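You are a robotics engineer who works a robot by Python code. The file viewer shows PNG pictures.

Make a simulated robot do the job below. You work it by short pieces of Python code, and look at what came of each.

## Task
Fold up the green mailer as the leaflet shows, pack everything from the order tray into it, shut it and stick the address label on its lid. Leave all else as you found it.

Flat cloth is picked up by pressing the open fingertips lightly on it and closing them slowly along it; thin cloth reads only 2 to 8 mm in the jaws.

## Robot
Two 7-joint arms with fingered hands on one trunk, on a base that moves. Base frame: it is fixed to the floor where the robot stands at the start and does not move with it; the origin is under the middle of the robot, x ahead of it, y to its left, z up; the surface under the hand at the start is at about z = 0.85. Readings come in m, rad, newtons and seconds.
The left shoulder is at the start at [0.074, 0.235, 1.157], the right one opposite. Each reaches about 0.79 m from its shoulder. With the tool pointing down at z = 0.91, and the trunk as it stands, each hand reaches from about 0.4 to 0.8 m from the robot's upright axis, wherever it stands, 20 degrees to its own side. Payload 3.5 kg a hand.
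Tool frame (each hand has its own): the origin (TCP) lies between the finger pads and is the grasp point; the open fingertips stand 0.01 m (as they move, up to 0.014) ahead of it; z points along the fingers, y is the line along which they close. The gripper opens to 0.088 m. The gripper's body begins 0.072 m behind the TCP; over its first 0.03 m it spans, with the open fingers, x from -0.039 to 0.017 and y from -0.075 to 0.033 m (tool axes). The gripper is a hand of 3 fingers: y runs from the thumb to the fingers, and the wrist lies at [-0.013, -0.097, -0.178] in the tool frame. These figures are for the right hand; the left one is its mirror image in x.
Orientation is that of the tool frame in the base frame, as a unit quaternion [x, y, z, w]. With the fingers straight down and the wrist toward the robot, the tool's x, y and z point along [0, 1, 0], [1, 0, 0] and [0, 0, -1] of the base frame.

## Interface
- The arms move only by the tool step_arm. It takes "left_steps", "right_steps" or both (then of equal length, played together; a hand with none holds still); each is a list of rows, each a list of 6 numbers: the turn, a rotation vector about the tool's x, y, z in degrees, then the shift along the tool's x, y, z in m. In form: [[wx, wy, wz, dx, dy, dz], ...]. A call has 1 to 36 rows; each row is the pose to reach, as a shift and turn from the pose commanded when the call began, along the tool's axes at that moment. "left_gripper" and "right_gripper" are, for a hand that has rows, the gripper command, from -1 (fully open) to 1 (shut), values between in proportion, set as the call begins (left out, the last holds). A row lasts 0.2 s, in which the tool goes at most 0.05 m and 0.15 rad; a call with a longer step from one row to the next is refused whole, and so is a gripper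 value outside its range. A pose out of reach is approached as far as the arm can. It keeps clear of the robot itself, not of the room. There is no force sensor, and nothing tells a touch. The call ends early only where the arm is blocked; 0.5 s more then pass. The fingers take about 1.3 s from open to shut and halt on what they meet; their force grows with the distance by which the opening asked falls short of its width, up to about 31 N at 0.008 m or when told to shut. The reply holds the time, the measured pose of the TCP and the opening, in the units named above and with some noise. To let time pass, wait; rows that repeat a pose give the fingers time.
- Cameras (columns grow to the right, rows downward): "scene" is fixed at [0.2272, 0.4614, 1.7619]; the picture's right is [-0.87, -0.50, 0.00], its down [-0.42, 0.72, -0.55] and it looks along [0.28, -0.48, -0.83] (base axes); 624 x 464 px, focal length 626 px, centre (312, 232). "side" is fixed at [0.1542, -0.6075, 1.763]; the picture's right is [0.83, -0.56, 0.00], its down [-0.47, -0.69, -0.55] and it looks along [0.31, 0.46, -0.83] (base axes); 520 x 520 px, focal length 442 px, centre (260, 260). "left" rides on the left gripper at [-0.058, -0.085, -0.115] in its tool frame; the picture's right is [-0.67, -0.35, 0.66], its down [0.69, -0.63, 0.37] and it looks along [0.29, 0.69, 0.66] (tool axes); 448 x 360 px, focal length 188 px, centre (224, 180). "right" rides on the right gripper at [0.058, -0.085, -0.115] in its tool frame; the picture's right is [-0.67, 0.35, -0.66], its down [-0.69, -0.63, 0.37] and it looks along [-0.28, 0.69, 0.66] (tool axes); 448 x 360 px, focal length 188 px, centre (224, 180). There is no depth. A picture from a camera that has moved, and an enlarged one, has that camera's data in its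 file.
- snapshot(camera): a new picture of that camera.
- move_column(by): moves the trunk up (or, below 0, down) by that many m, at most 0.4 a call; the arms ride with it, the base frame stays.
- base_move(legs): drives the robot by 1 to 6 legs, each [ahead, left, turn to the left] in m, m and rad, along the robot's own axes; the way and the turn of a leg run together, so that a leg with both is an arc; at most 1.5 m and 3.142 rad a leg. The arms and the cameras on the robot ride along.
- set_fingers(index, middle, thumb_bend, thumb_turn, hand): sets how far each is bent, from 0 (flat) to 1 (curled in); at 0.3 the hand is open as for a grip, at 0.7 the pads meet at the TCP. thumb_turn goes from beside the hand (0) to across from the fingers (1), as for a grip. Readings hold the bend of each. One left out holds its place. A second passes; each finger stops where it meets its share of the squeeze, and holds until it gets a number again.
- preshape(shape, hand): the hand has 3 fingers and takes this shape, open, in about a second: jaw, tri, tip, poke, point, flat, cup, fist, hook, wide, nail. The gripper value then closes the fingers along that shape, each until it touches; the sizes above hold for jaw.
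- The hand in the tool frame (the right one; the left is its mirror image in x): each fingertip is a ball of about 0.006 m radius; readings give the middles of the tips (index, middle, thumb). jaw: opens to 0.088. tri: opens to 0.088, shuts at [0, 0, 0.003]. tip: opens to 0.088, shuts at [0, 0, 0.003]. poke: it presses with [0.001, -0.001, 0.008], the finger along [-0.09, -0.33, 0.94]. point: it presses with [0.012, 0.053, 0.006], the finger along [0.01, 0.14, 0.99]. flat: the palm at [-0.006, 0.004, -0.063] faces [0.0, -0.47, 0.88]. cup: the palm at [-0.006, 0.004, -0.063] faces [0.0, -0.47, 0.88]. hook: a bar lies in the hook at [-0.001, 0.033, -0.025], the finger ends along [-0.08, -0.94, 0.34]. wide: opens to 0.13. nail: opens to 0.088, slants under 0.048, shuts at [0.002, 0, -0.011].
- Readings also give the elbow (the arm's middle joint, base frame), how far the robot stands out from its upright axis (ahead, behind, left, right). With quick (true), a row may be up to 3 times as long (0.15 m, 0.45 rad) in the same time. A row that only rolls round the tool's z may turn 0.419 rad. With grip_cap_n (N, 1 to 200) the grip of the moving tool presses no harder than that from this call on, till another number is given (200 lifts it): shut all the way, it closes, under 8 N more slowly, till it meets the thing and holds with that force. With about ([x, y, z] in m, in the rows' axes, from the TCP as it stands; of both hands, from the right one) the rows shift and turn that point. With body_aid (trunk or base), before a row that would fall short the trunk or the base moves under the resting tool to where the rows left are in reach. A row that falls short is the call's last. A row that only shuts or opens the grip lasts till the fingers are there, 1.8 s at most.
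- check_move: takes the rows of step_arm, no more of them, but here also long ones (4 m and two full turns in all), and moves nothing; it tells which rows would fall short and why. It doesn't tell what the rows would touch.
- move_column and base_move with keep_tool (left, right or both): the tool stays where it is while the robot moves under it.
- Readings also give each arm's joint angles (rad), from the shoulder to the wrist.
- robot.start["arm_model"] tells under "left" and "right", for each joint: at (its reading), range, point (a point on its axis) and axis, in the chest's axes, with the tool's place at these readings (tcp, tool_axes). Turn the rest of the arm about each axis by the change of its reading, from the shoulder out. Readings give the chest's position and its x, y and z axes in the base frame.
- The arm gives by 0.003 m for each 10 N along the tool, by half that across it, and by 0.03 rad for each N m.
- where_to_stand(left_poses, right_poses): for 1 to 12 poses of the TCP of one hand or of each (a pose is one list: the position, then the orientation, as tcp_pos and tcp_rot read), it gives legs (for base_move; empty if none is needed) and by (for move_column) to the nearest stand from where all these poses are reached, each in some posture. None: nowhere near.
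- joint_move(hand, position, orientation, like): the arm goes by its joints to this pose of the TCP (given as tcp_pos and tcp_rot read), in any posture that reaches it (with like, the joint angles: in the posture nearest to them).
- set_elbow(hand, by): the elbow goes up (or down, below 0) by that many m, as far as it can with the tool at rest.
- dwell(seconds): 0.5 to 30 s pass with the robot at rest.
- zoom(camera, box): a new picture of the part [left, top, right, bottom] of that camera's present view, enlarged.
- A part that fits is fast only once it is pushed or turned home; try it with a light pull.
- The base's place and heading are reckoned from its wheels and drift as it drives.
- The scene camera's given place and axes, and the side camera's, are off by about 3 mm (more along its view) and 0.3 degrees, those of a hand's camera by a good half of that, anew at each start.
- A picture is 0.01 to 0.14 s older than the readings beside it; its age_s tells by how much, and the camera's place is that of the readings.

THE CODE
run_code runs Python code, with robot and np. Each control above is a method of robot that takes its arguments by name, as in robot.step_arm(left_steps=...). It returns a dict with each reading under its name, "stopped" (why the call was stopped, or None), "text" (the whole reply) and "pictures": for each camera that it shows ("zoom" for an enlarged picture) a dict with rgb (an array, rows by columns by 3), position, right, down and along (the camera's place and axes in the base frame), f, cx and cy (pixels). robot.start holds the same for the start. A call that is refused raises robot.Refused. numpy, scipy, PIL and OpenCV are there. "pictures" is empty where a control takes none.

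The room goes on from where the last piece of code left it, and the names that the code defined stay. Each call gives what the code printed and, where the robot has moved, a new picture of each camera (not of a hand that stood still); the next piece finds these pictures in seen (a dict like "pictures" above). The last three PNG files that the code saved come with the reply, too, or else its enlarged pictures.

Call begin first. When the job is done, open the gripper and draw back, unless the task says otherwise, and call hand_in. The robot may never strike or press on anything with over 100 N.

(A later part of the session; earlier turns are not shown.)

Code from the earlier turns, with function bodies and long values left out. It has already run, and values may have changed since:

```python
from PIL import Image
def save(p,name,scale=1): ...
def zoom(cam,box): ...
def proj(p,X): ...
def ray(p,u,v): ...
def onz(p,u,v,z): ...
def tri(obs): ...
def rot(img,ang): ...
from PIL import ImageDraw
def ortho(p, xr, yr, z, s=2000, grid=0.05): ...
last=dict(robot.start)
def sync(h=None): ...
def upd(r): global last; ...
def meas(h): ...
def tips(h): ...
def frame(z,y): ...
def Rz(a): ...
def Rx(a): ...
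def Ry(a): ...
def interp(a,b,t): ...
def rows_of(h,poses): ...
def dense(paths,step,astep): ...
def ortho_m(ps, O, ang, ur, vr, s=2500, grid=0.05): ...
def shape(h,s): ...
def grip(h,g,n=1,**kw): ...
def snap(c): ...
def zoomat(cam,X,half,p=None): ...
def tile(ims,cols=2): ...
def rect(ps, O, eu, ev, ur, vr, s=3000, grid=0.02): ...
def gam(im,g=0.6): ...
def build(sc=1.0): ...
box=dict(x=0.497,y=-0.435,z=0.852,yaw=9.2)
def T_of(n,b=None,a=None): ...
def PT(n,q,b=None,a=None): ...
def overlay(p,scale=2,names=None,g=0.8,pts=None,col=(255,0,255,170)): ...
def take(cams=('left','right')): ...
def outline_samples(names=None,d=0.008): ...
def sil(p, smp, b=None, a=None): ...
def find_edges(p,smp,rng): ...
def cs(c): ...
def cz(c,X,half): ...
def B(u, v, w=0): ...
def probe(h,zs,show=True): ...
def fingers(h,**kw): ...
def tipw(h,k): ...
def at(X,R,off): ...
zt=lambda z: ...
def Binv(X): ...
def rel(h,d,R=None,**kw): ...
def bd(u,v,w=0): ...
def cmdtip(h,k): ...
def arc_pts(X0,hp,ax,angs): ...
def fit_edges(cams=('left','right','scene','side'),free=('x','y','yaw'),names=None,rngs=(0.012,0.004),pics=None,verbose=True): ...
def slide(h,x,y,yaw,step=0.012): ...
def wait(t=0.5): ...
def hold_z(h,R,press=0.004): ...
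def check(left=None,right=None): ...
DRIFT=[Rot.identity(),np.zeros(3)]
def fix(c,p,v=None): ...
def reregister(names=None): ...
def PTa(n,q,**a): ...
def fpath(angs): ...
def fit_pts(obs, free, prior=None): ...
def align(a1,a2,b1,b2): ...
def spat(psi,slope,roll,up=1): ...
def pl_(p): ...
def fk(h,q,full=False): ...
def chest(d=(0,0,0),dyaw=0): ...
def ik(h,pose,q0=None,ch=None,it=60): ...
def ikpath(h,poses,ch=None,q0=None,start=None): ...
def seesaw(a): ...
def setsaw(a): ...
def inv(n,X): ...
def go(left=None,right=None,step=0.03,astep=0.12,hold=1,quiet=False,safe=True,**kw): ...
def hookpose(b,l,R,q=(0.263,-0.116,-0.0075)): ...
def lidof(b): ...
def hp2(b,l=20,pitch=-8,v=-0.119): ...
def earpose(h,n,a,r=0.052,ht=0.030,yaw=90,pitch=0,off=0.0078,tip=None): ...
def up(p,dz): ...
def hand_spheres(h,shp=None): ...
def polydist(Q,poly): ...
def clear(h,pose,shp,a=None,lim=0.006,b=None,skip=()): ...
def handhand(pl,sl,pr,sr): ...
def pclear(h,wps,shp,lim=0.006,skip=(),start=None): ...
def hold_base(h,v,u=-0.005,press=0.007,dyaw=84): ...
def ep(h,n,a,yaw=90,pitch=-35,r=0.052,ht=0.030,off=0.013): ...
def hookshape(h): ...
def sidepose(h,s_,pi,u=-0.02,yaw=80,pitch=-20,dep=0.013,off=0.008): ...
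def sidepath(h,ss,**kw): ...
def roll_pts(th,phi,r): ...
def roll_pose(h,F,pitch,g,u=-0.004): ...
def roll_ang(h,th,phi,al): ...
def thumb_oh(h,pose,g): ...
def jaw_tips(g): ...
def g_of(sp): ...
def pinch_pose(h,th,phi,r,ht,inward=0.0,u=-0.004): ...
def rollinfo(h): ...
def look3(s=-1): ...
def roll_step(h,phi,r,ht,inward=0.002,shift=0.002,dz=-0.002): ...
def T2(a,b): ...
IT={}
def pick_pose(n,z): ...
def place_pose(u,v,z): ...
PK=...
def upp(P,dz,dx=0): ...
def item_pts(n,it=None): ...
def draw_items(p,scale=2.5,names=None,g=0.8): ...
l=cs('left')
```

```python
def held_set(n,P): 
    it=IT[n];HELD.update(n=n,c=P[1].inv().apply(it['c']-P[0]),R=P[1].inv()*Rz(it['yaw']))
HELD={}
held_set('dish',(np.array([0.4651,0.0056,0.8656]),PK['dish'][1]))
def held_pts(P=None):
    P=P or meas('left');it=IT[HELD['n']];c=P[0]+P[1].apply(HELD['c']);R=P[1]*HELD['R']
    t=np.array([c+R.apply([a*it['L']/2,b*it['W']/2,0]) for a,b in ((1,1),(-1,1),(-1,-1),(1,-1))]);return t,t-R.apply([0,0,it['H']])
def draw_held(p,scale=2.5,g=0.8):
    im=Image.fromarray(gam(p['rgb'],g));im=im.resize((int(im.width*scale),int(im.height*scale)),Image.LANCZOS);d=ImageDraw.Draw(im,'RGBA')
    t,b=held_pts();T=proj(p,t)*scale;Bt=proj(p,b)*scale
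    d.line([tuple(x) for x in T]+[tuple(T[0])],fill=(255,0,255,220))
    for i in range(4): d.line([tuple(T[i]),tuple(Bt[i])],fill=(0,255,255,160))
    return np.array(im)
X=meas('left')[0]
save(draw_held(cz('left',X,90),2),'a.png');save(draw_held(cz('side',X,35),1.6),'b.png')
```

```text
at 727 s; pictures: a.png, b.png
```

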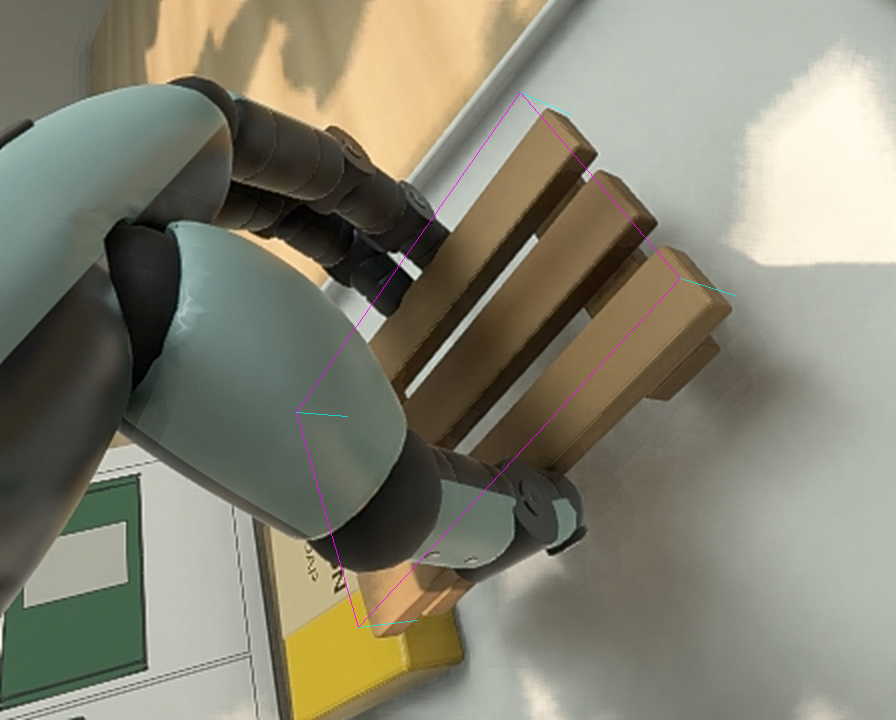

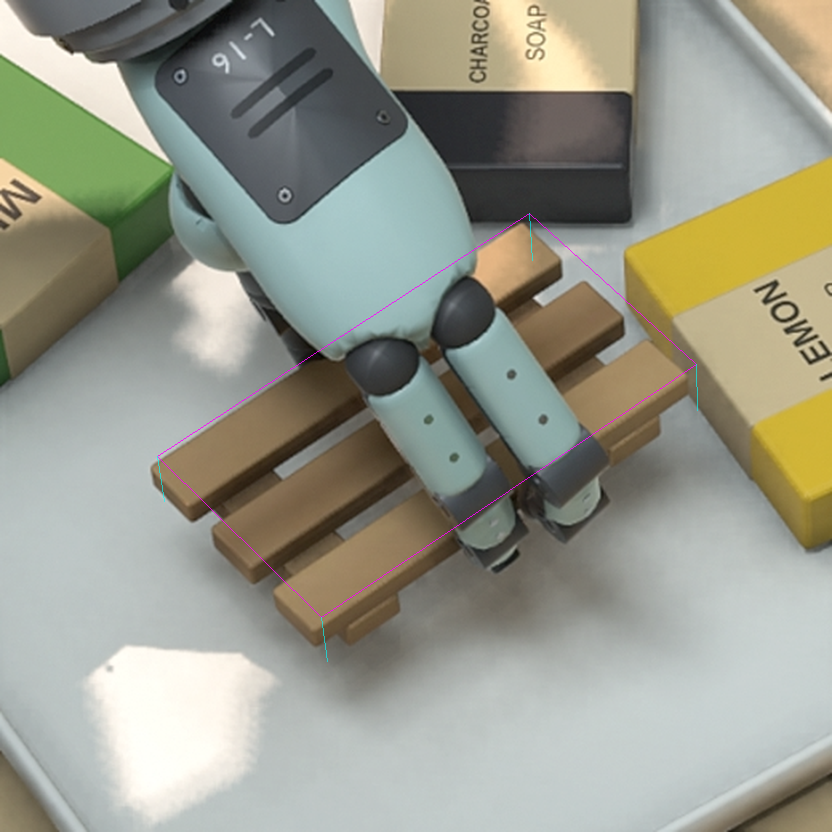

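```python
PL=place_pose(0.008,0.042,0.8668)
W=[upp(PK['dish'],0.11,-0.02),(np.array([0.385,-0.2,0.98]),PL[1]),upp(PL,0.11,-0.012),upp(PL,0.07,-0.004),upp(PL,0.014)]
if pclear('left',W,0.05,lim=0.008,skip=('base',)): go(left=W,step=0.025)
X=meas('left')[0]
save(overlay({**(l:=cs('left')),'rgb':draw_held(l,1)},2),'a.png');z=cz('side',X,70);save(overlay({**z,'rgb':draw_held(z,1,1)},1.8),'b.png')
```

```text
left path clear
left at [ 0.402  -0.3584  0.8796] err mm [ 1.2  1.9 -1.2] ang 0.4 w 0.0459
at 737 s; pictures: scene, left, side, a.png, b.png
```

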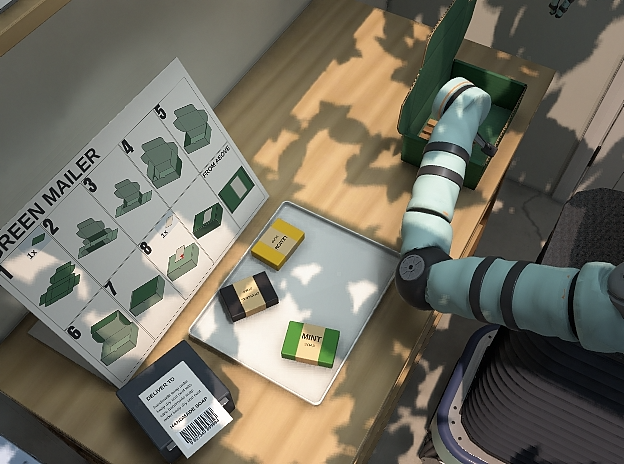

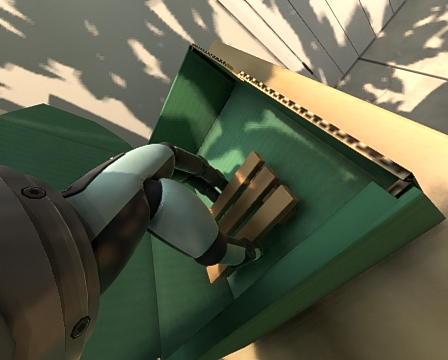

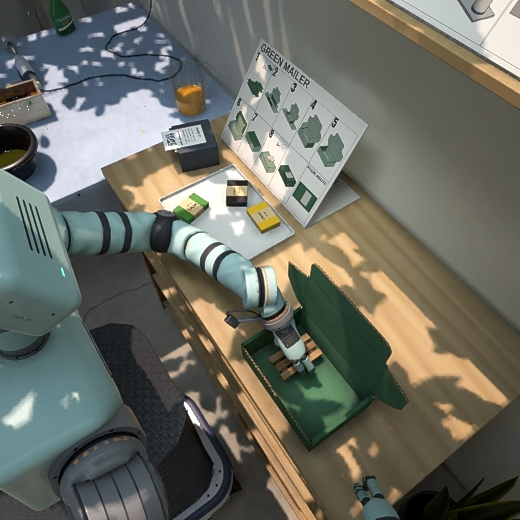

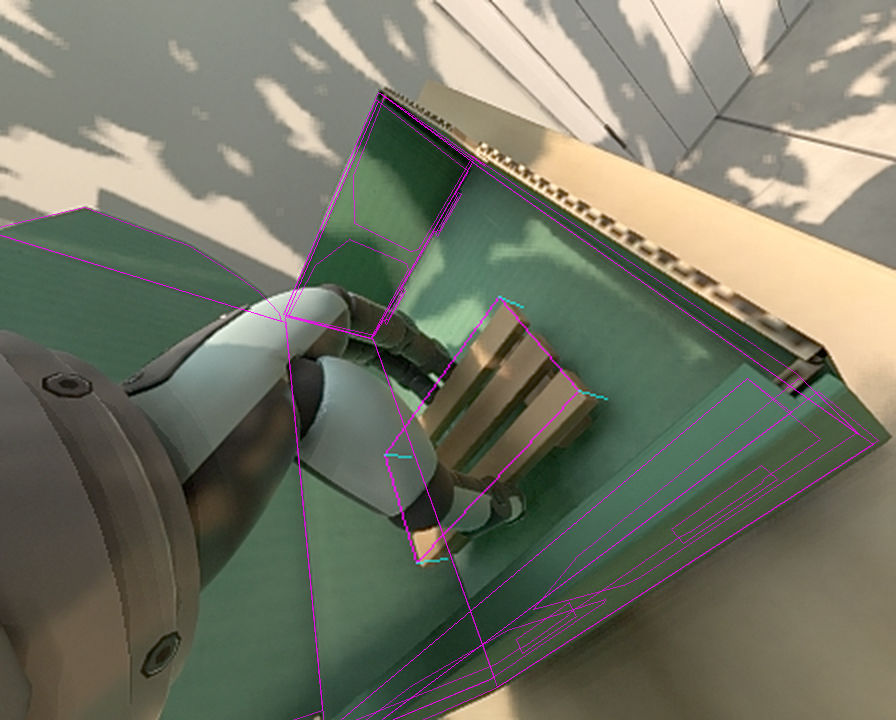

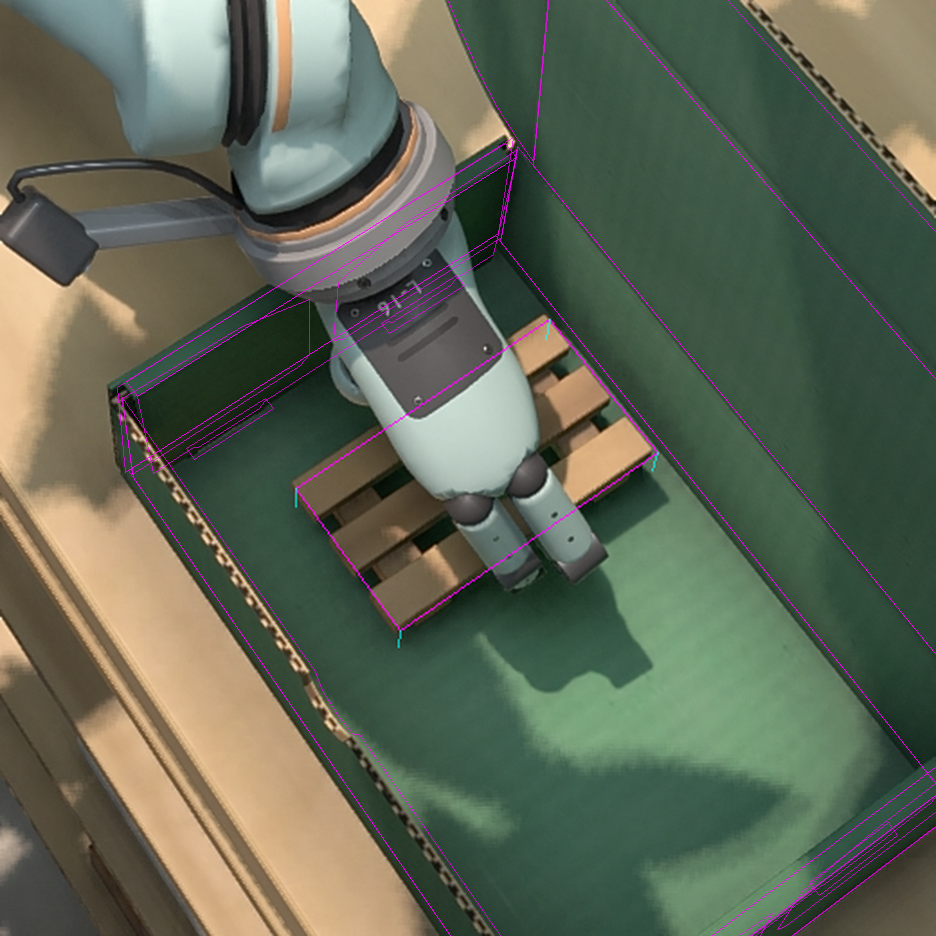

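```python
go(left=upp(PL,0.0005),step=0.006)
grip('left',-0.6);wait(0.6)
go(left=[upp(PL,0.04),upp(PL,0.11,-0.012)],quiet=True)
save(overlay(cs('left'),2),'b.png')
PK['mint']=pick_pose('mint',0.867)
go(left=[(np.array([0.385,-0.2,0.98]),PL[1]),upp(PK['mint'],0.11),upp(PK['mint'],0.045)],left_gripper=-0.75)
save(draw_items(cs('left'),2,['mint','char','lemon']),'a.png')
save(overlay(cz('side',B(0,0,0.03),80),1.6),'c.png')
```

```text
left at [ 0.401  -0.3598  0.8675] err mm [0.2 0.5 0.2] ang 0.3 w 0.0455
left grip -0.6 [0.38, 0.38, 0.38, 0.98] [[-0.0046, 0.0411, 0.0029], [0.0105, 0.0416, 0.0044], [-0.0003, -0.0419, 0.0028]] 0.071
left at [0.4224 0.1322 0.9098] err mm [-0.4  2.1 -2.2] ang 0.2 w 0.0762
at 753 s; pictures: scene, left, side, b.png, a.png, c.png
```

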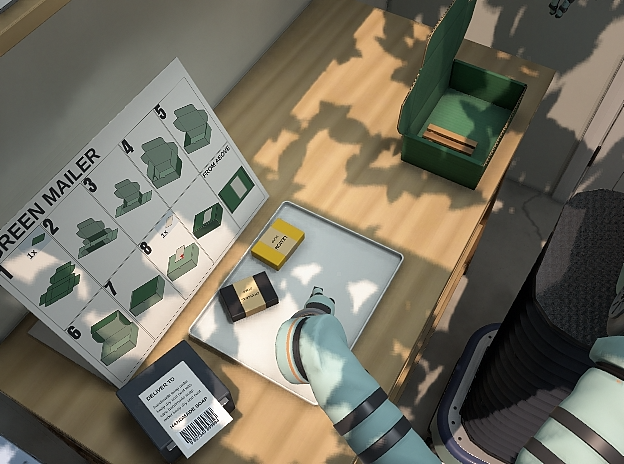

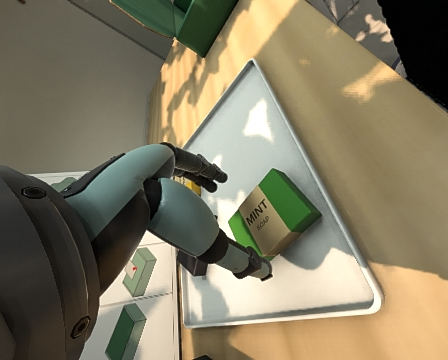

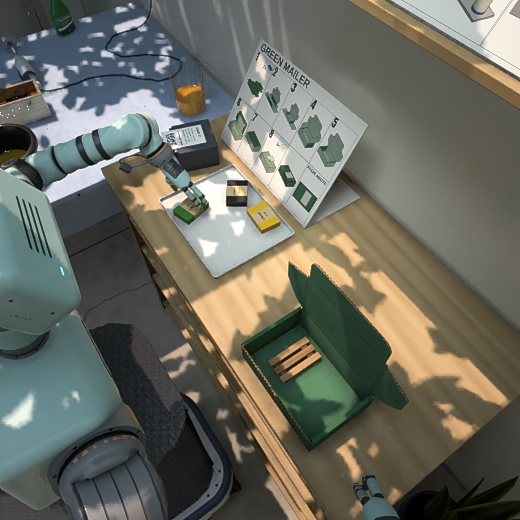

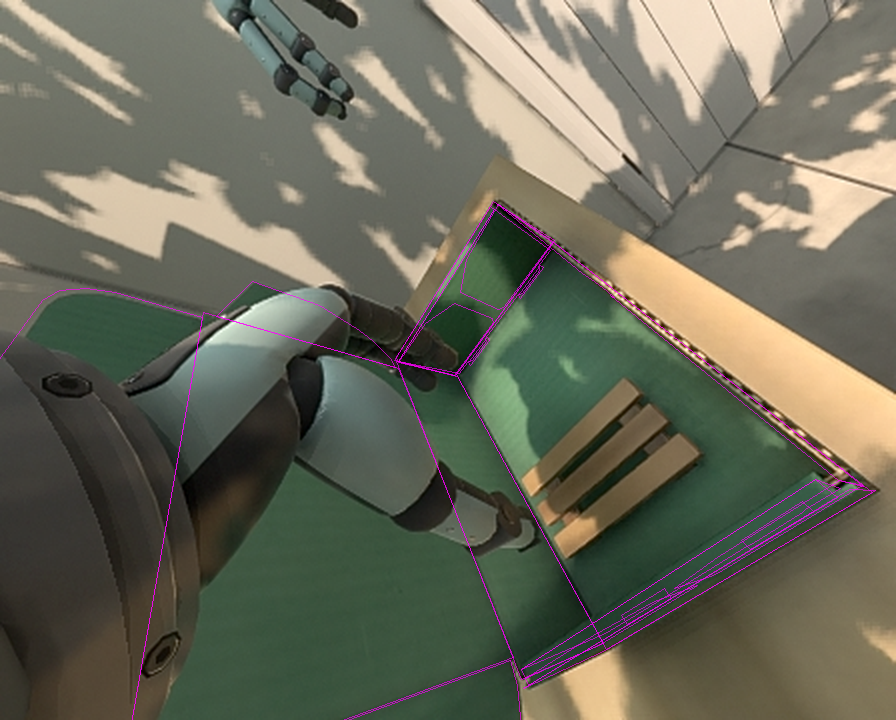

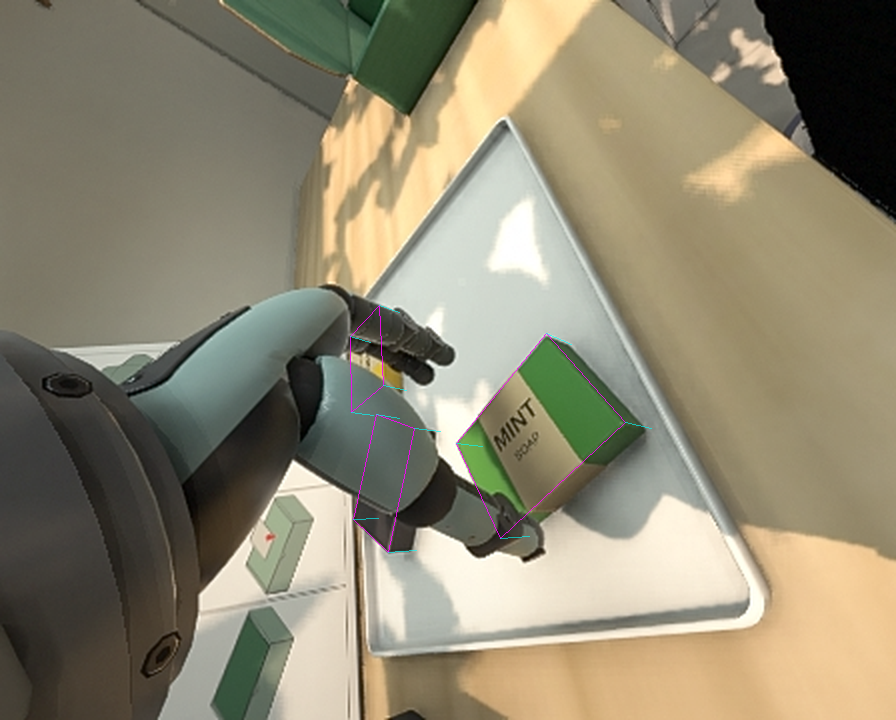

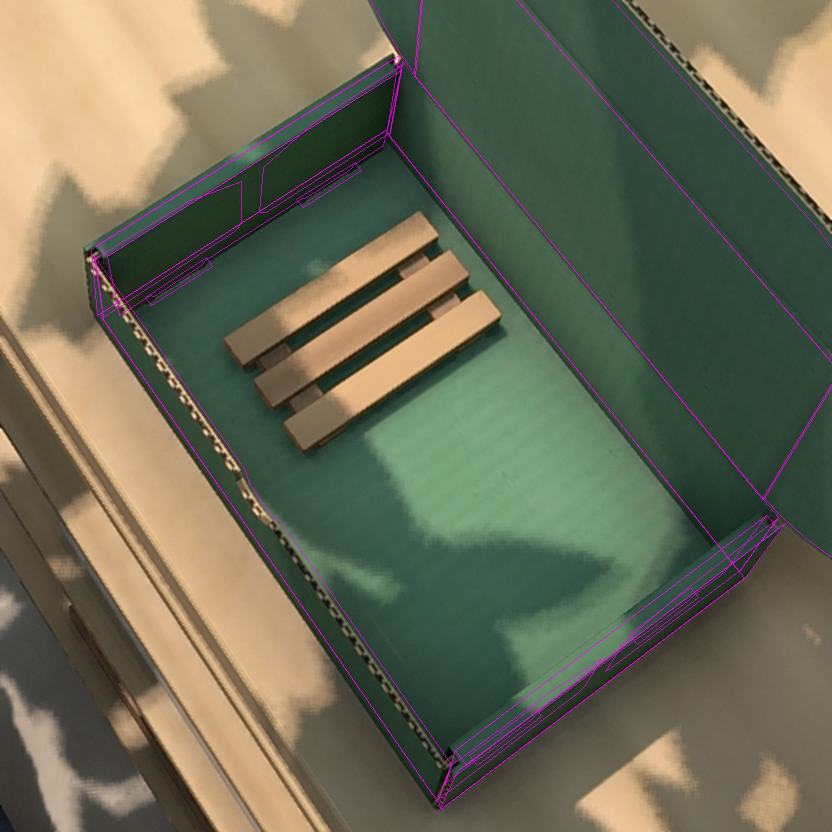

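```python
def pick(n,cap=20):
    go(left=[upp(PK[n],0.025),PK[n]],step=0.012)
    grip('left',1,grip_cap_n=cap);wait(0.5);print(last['left_grip_width'],tips('left'))
    held_set(n,meas('left'))
    go(left=upp(PK[n],0.03),step=0.008)
    X=meas('left')[0]
    save(draw_held(cz('left',X,90),2),'a.png');save(draw_held(cz('side',X,35),1.6),'b.png')
pick('mint')
```

```text
left at [0.4235 0.1292 0.8659] err mm [ 0.7 -0.9 -1.1] ang 0.2 w 0.0762
left grip 1 [0.47, 0.46, 0.51, 0.99] [[-0.0054, 0.033, 0.0028], [0.0095, 0.032, 0.0031], [0.0001, -0.0314, 0.0021]] 0.0482
0.0474 [[0.429  0.0963 0.8621]
 [0.4426 0.1017 0.8649]
 [0.4145 0.1593 0.864 ]]
left at [0.4213 0.1309 0.8967] err mm [-1.5  0.8 -0.3] ang 0.2 w 0.0472
at 765 s; pictures: scene, left, side, a.png, b.png
```

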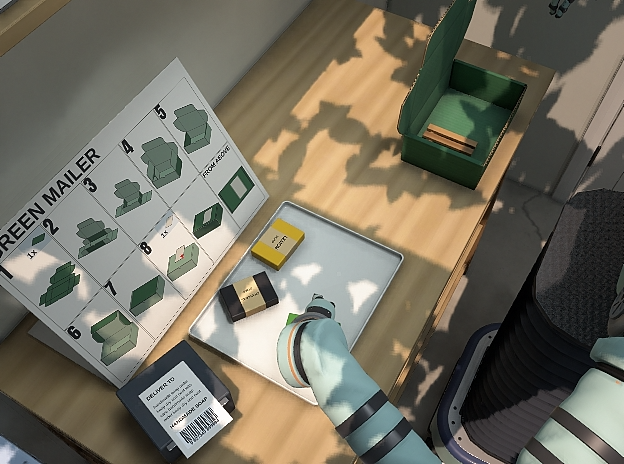

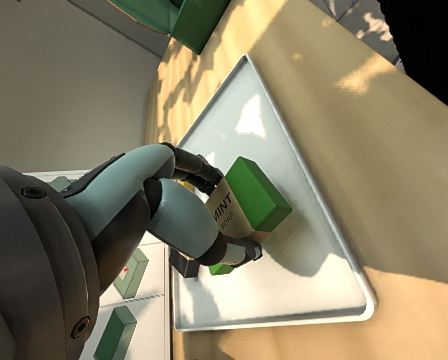

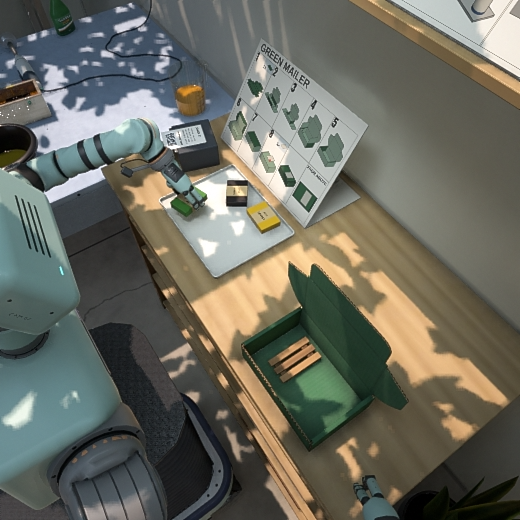

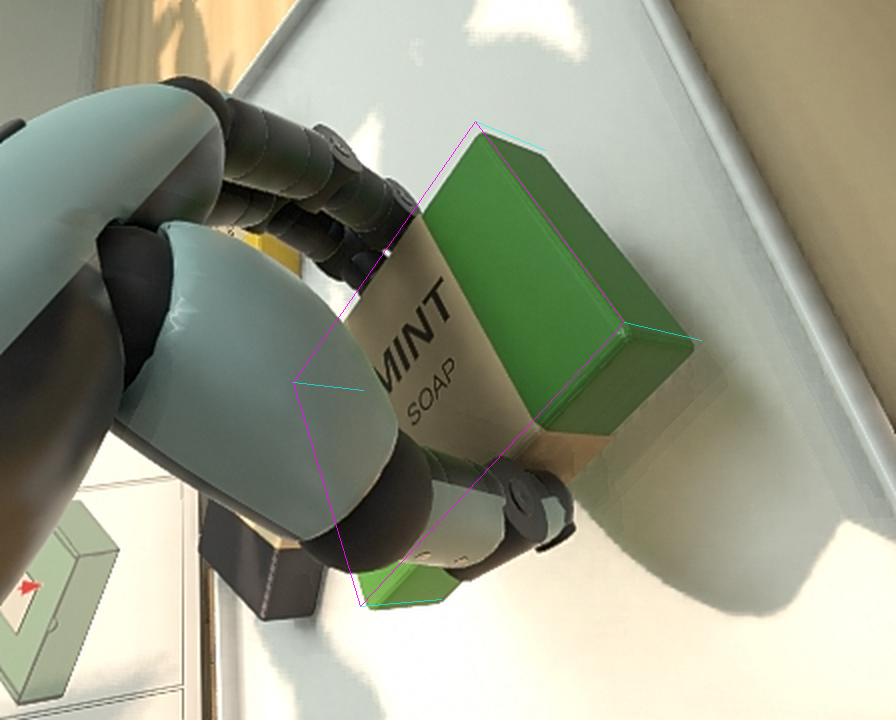

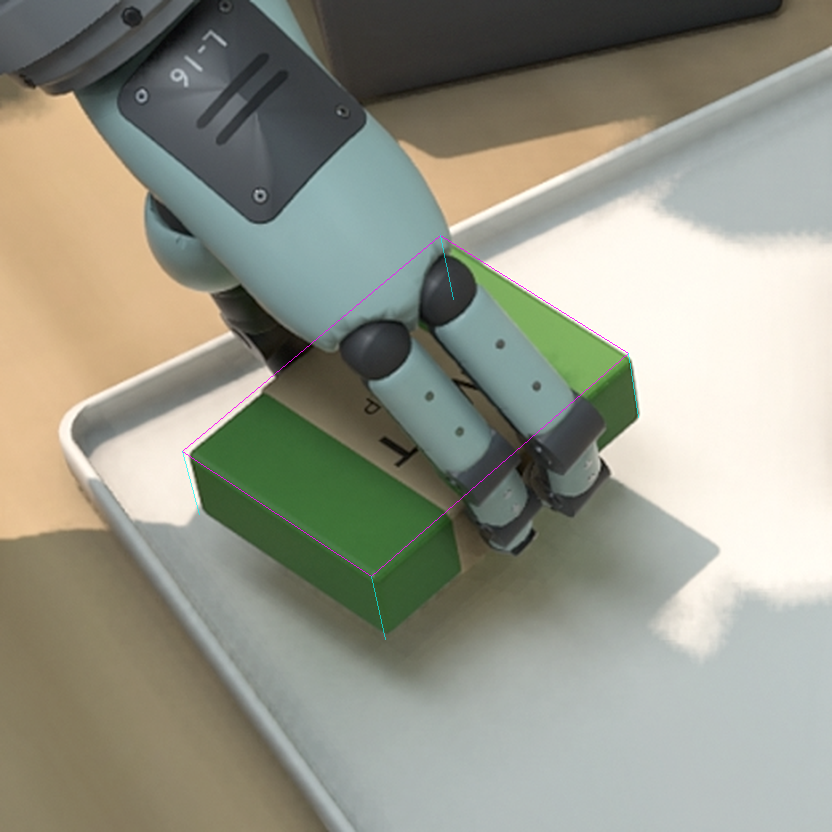

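```python
def carry(n,PL,dz=0.012):
    W=[upp(PK[n],0.115,-0.01),(np.array([0.385,-0.2,0.985]),PL[1]),(np.array([PL[0][0]-0.012,PL[0][1],0.985]),PL[1]),(np.array([PL[0][0]-0.004,PL[0][1],0.94]),PL[1]),upp(PL,dz)]
    if pclear('left',W,0.056,lim=0.008,skip=('base',)): go(left=W,step=0.025)
    X=meas('left')[0];l=cs('left')
    save(overlay({**l,'rgb':draw_held(l,1)},2),'a.png');z=cz('side',X,70);save(overlay({**z,'rgb':draw_held(z,1,1)},1.8),'b.png')
PL=place_pose(0.003,-0.042,0.867)
carry('mint',PL)
```

```text
left path clear
left at [ 0.3983 -0.4446  0.8799] err mm [ 2.1 -0.3  0.9] ang 0.2 w 0.0468
at 776 s; pictures: scene, left, side, a.png, b.png
```

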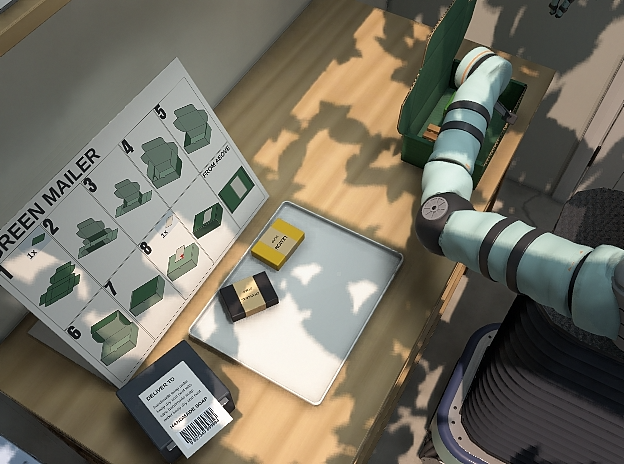

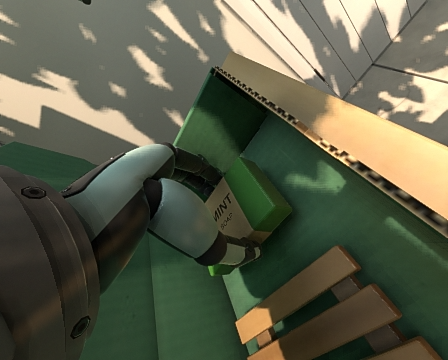

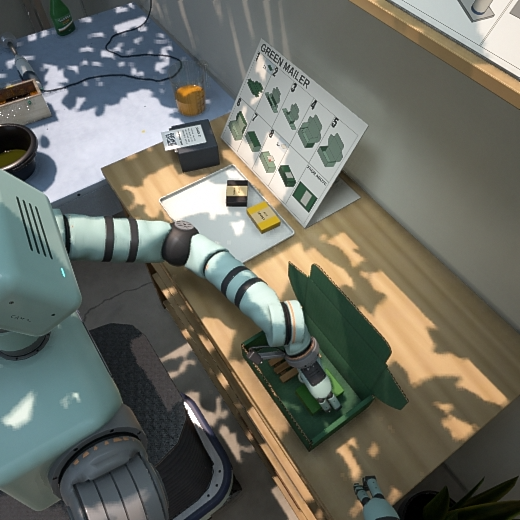

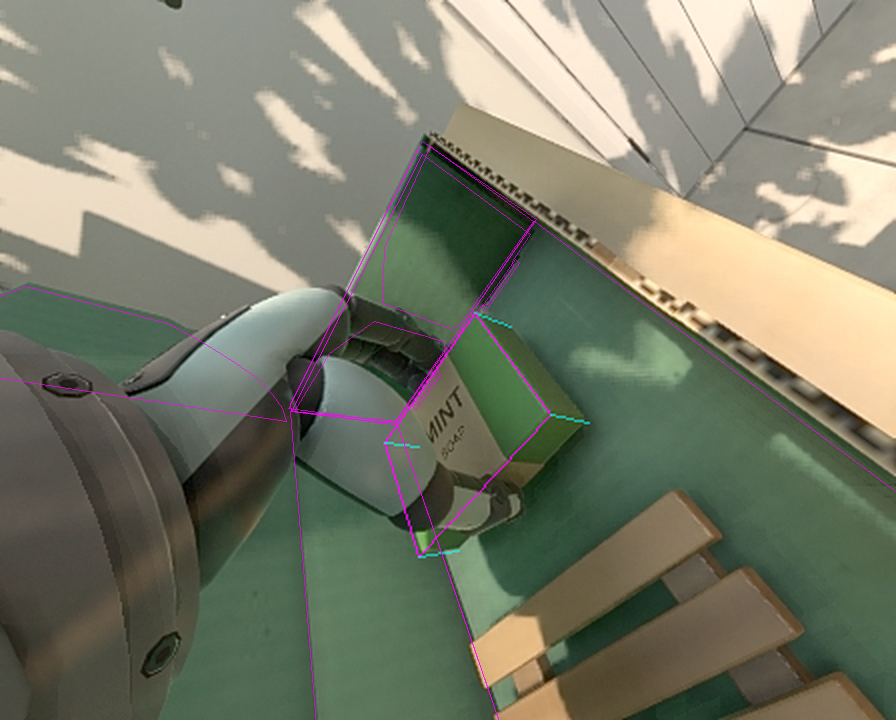

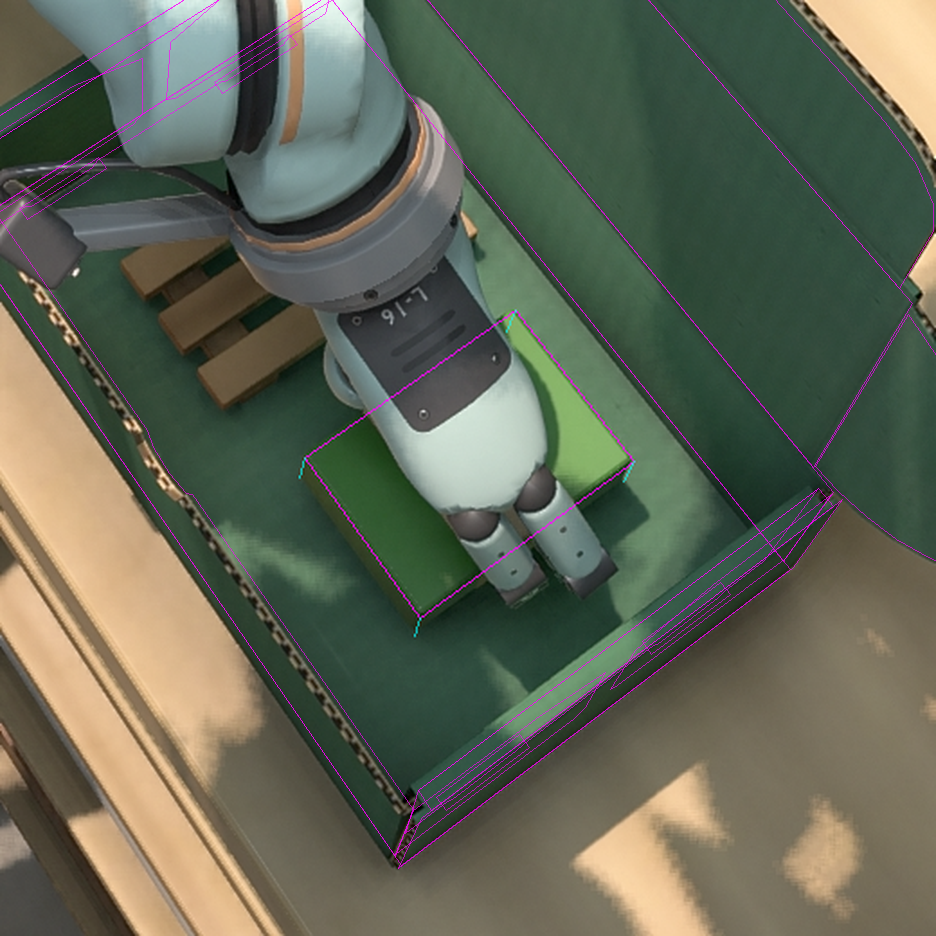

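```python
def release(PL,g=-0.55):
    go(left=upp(PL,-0.0008),step=0.006)
    grip('left',g);wait(0.6)
    go(left=[upp(PL,0.04),(np.array([PL[0][0]-0.012,PL[0][1],0.985]),PL[1])],quiet=True)
    save(overlay(cs('left'),2),'b.png')
release(PL)
P=pick_pose('char',0.867);PK['char']=(P[0]-0.003*Rz(IT['char']['yaw']).apply([1,0,0]),P[1])
go(left=[(np.array([0.385,-0.2,0.985]),PL[1]),upp(PK['char'],0.11,-0.01),upp(PK['char'],0.035)],left_gripper=-0.63)
save(draw_items(cs('left'),2,['char','lemon']),'a.png')
save(overlay(cz('side',B(0,0,0.03),80),1.6),'c.png');print(tips('left'))
```

```text
left at [ 0.3984 -0.4435  0.8665] err mm [2.2 0.8 0.3] ang 0.2 w 0.0466
left grip -0.55 [0.39, 0.39, 0.39, 0.99] [[-0.0053, 0.0399, 0.0028], [0.0088, 0.0417, 0.0031], [0.0005, -0.0423, 0.0021]] 0.0683
left at [0.55   0.1061 0.901 ] err mm [ 0.7  1.  -1. ] ang 0.2 w 0.0705
[[0.5818 0.0789 0.8966]
 [0.5888 0.0909 0.8996]
 [0.5148 0.1301 0.8987]]
at 794 s; pictures: scene, left, side, b.png, a.png, c.png
```

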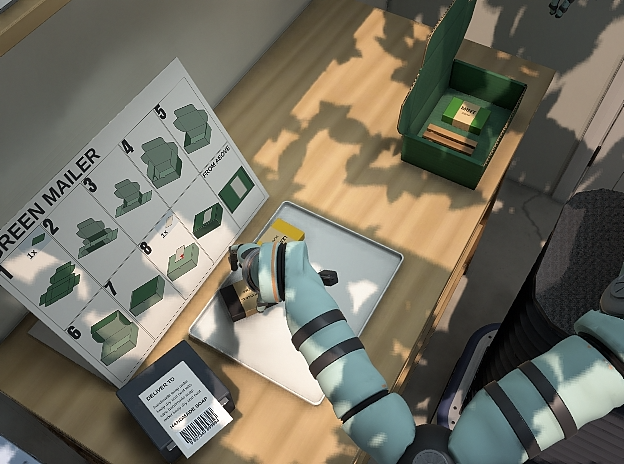

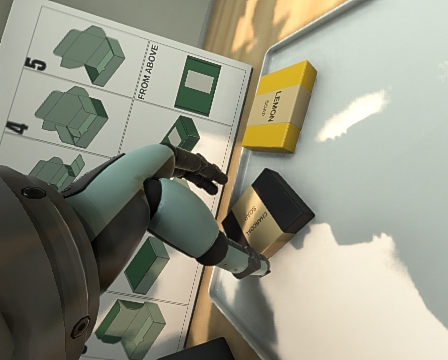

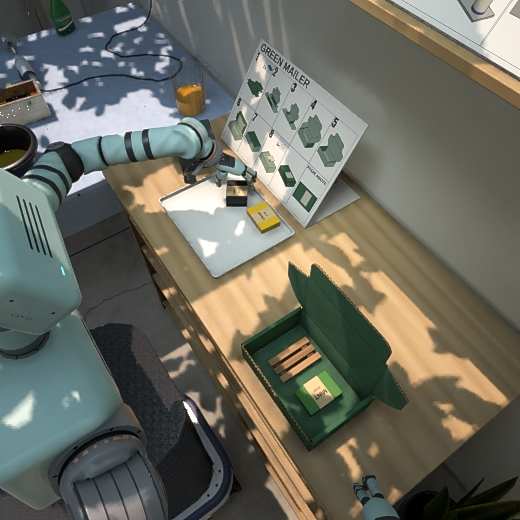

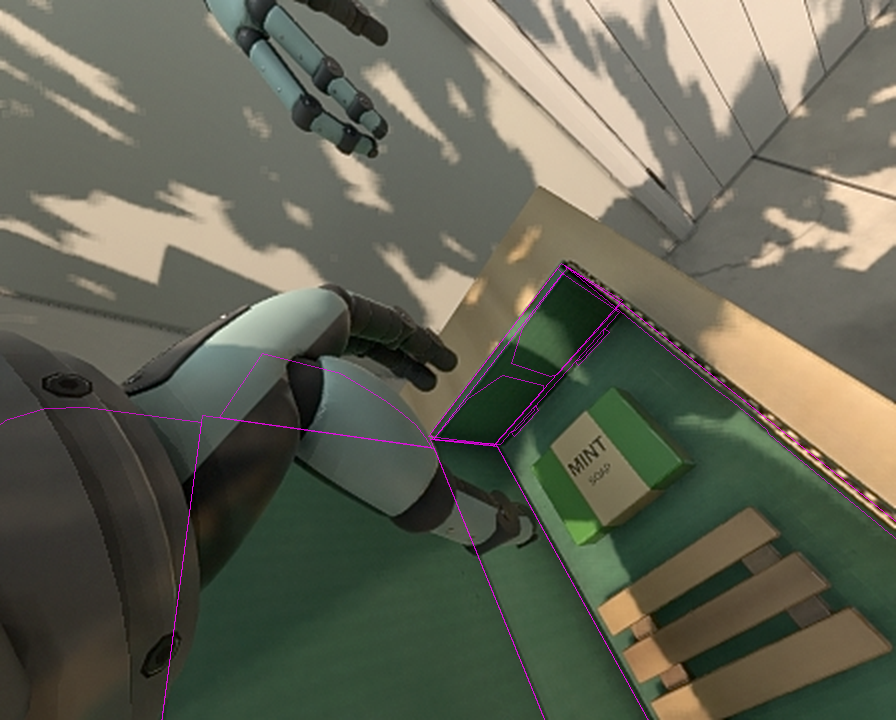

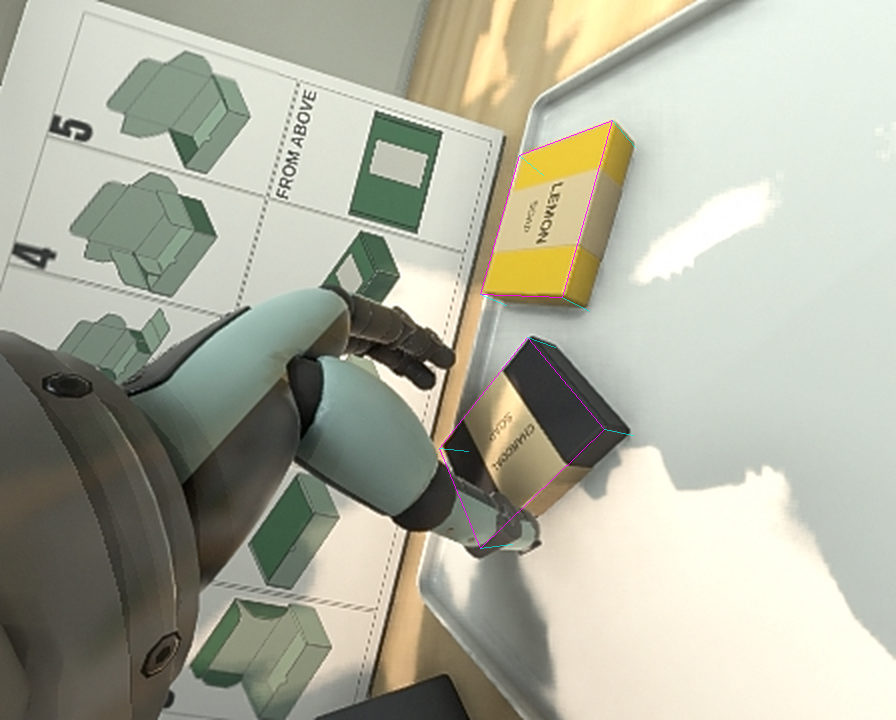

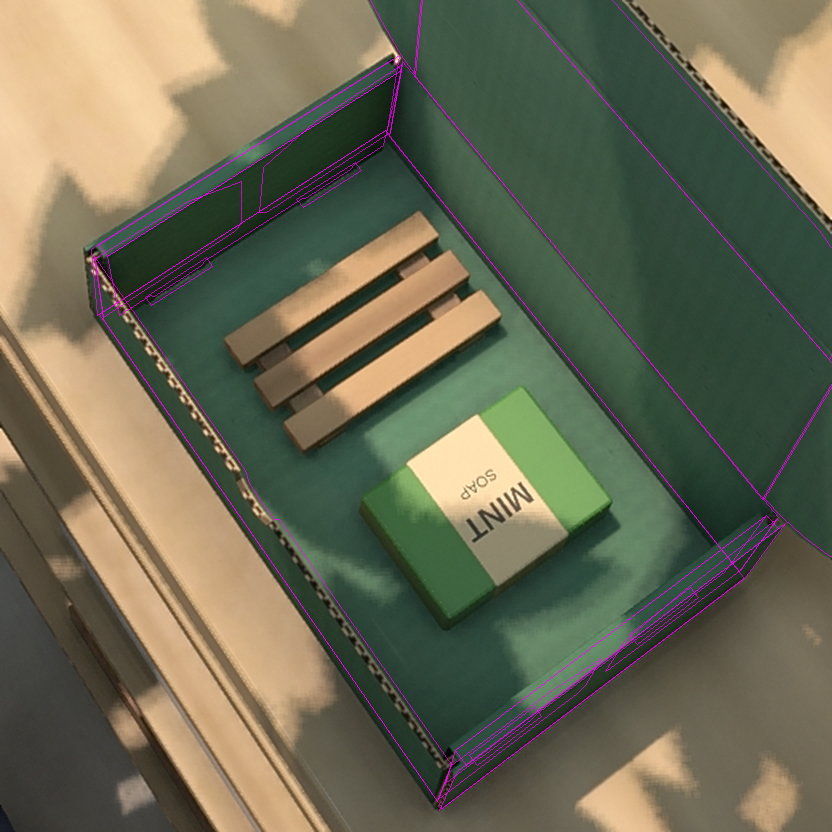

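```python
PK['char']=(PK['char'][0]+np.array([-0.001,0,0.0005]),PK['char'][1])
pick('char')
```

```text
left at [0.548  0.1049 0.868 ] err mm [-0.3 -0.2  0.5] ang 0.2 w 0.0705
left grip 1 [0.46, 0.46, 0.5, 1.0] [[-0.0045, 0.0319, 0.0029], [0.0099, 0.0333, 0.003], [-0.0004, -0.0319, 0.0029]] 0.0487
0.0475 [[0.5721 0.0839 0.8642]
 [0.5812 0.0948 0.867 ]
 [0.5215 0.123  0.8659]]
left at [0.5486 0.1057 0.8977] err mm [0.3 0.6 0.2] ang 0.1 w 0.0473
at 805 s; pictures: scene, left, side, a.png, b.png
```

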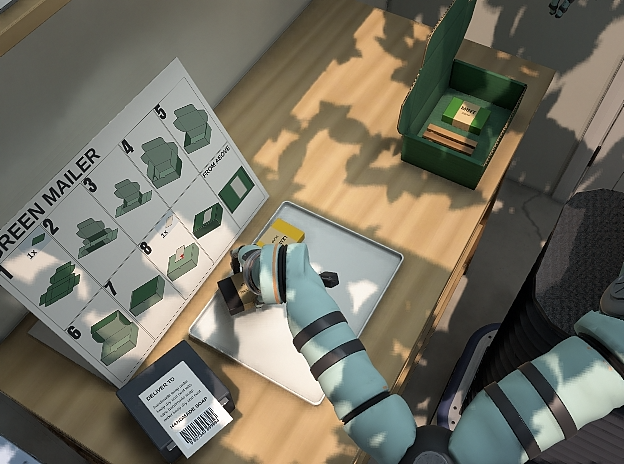

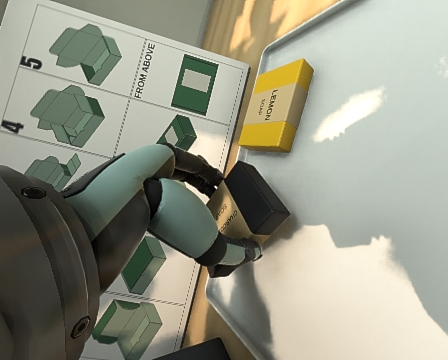

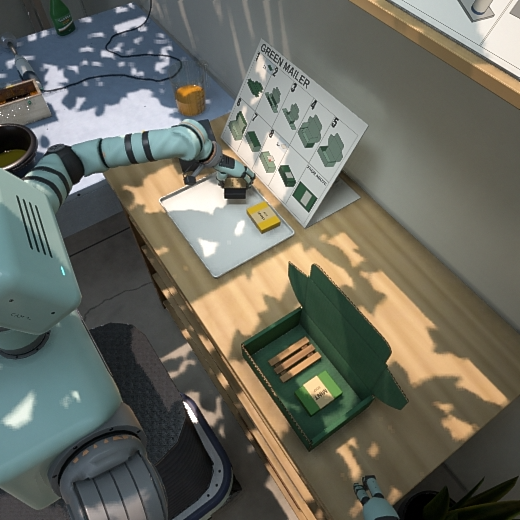

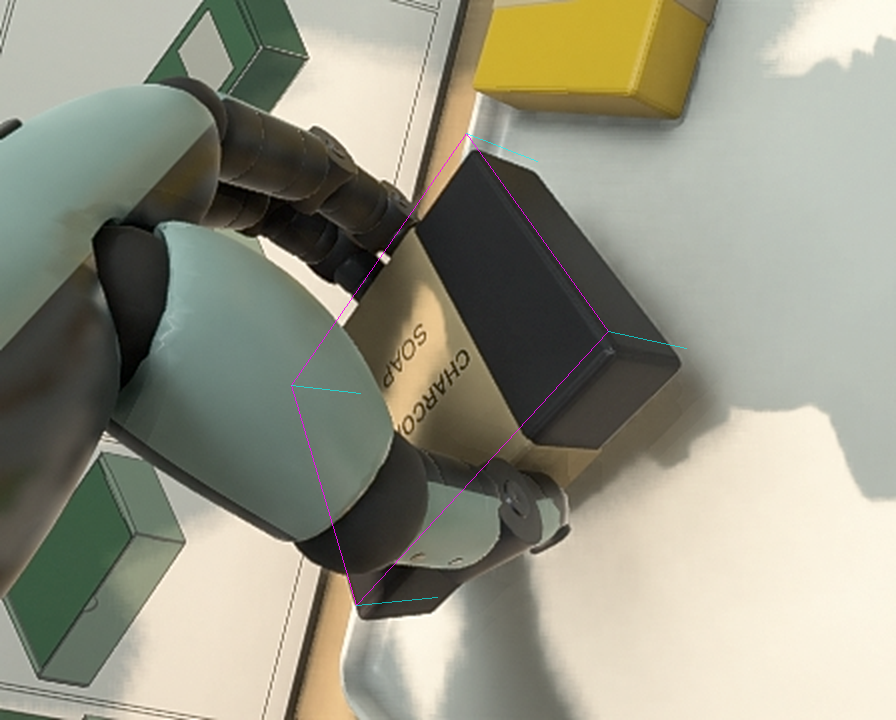

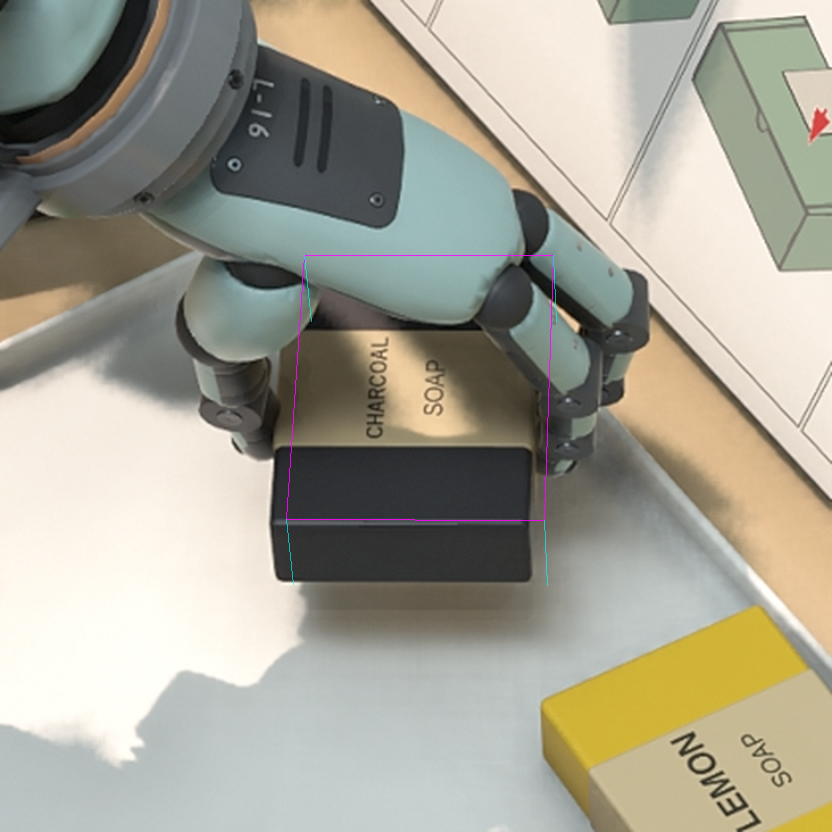

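```python
PL=place_pose(0.000,-0.043,0.889)
carry('char',PL,0.008)
```

```text
left path clear
left at [ 0.394  -0.4449  0.8982] err mm [0.8 0.4 1.2] ang 0.3 w 0.0471
at 817 s; pictures: scene, left, side, a.png, b.png
```

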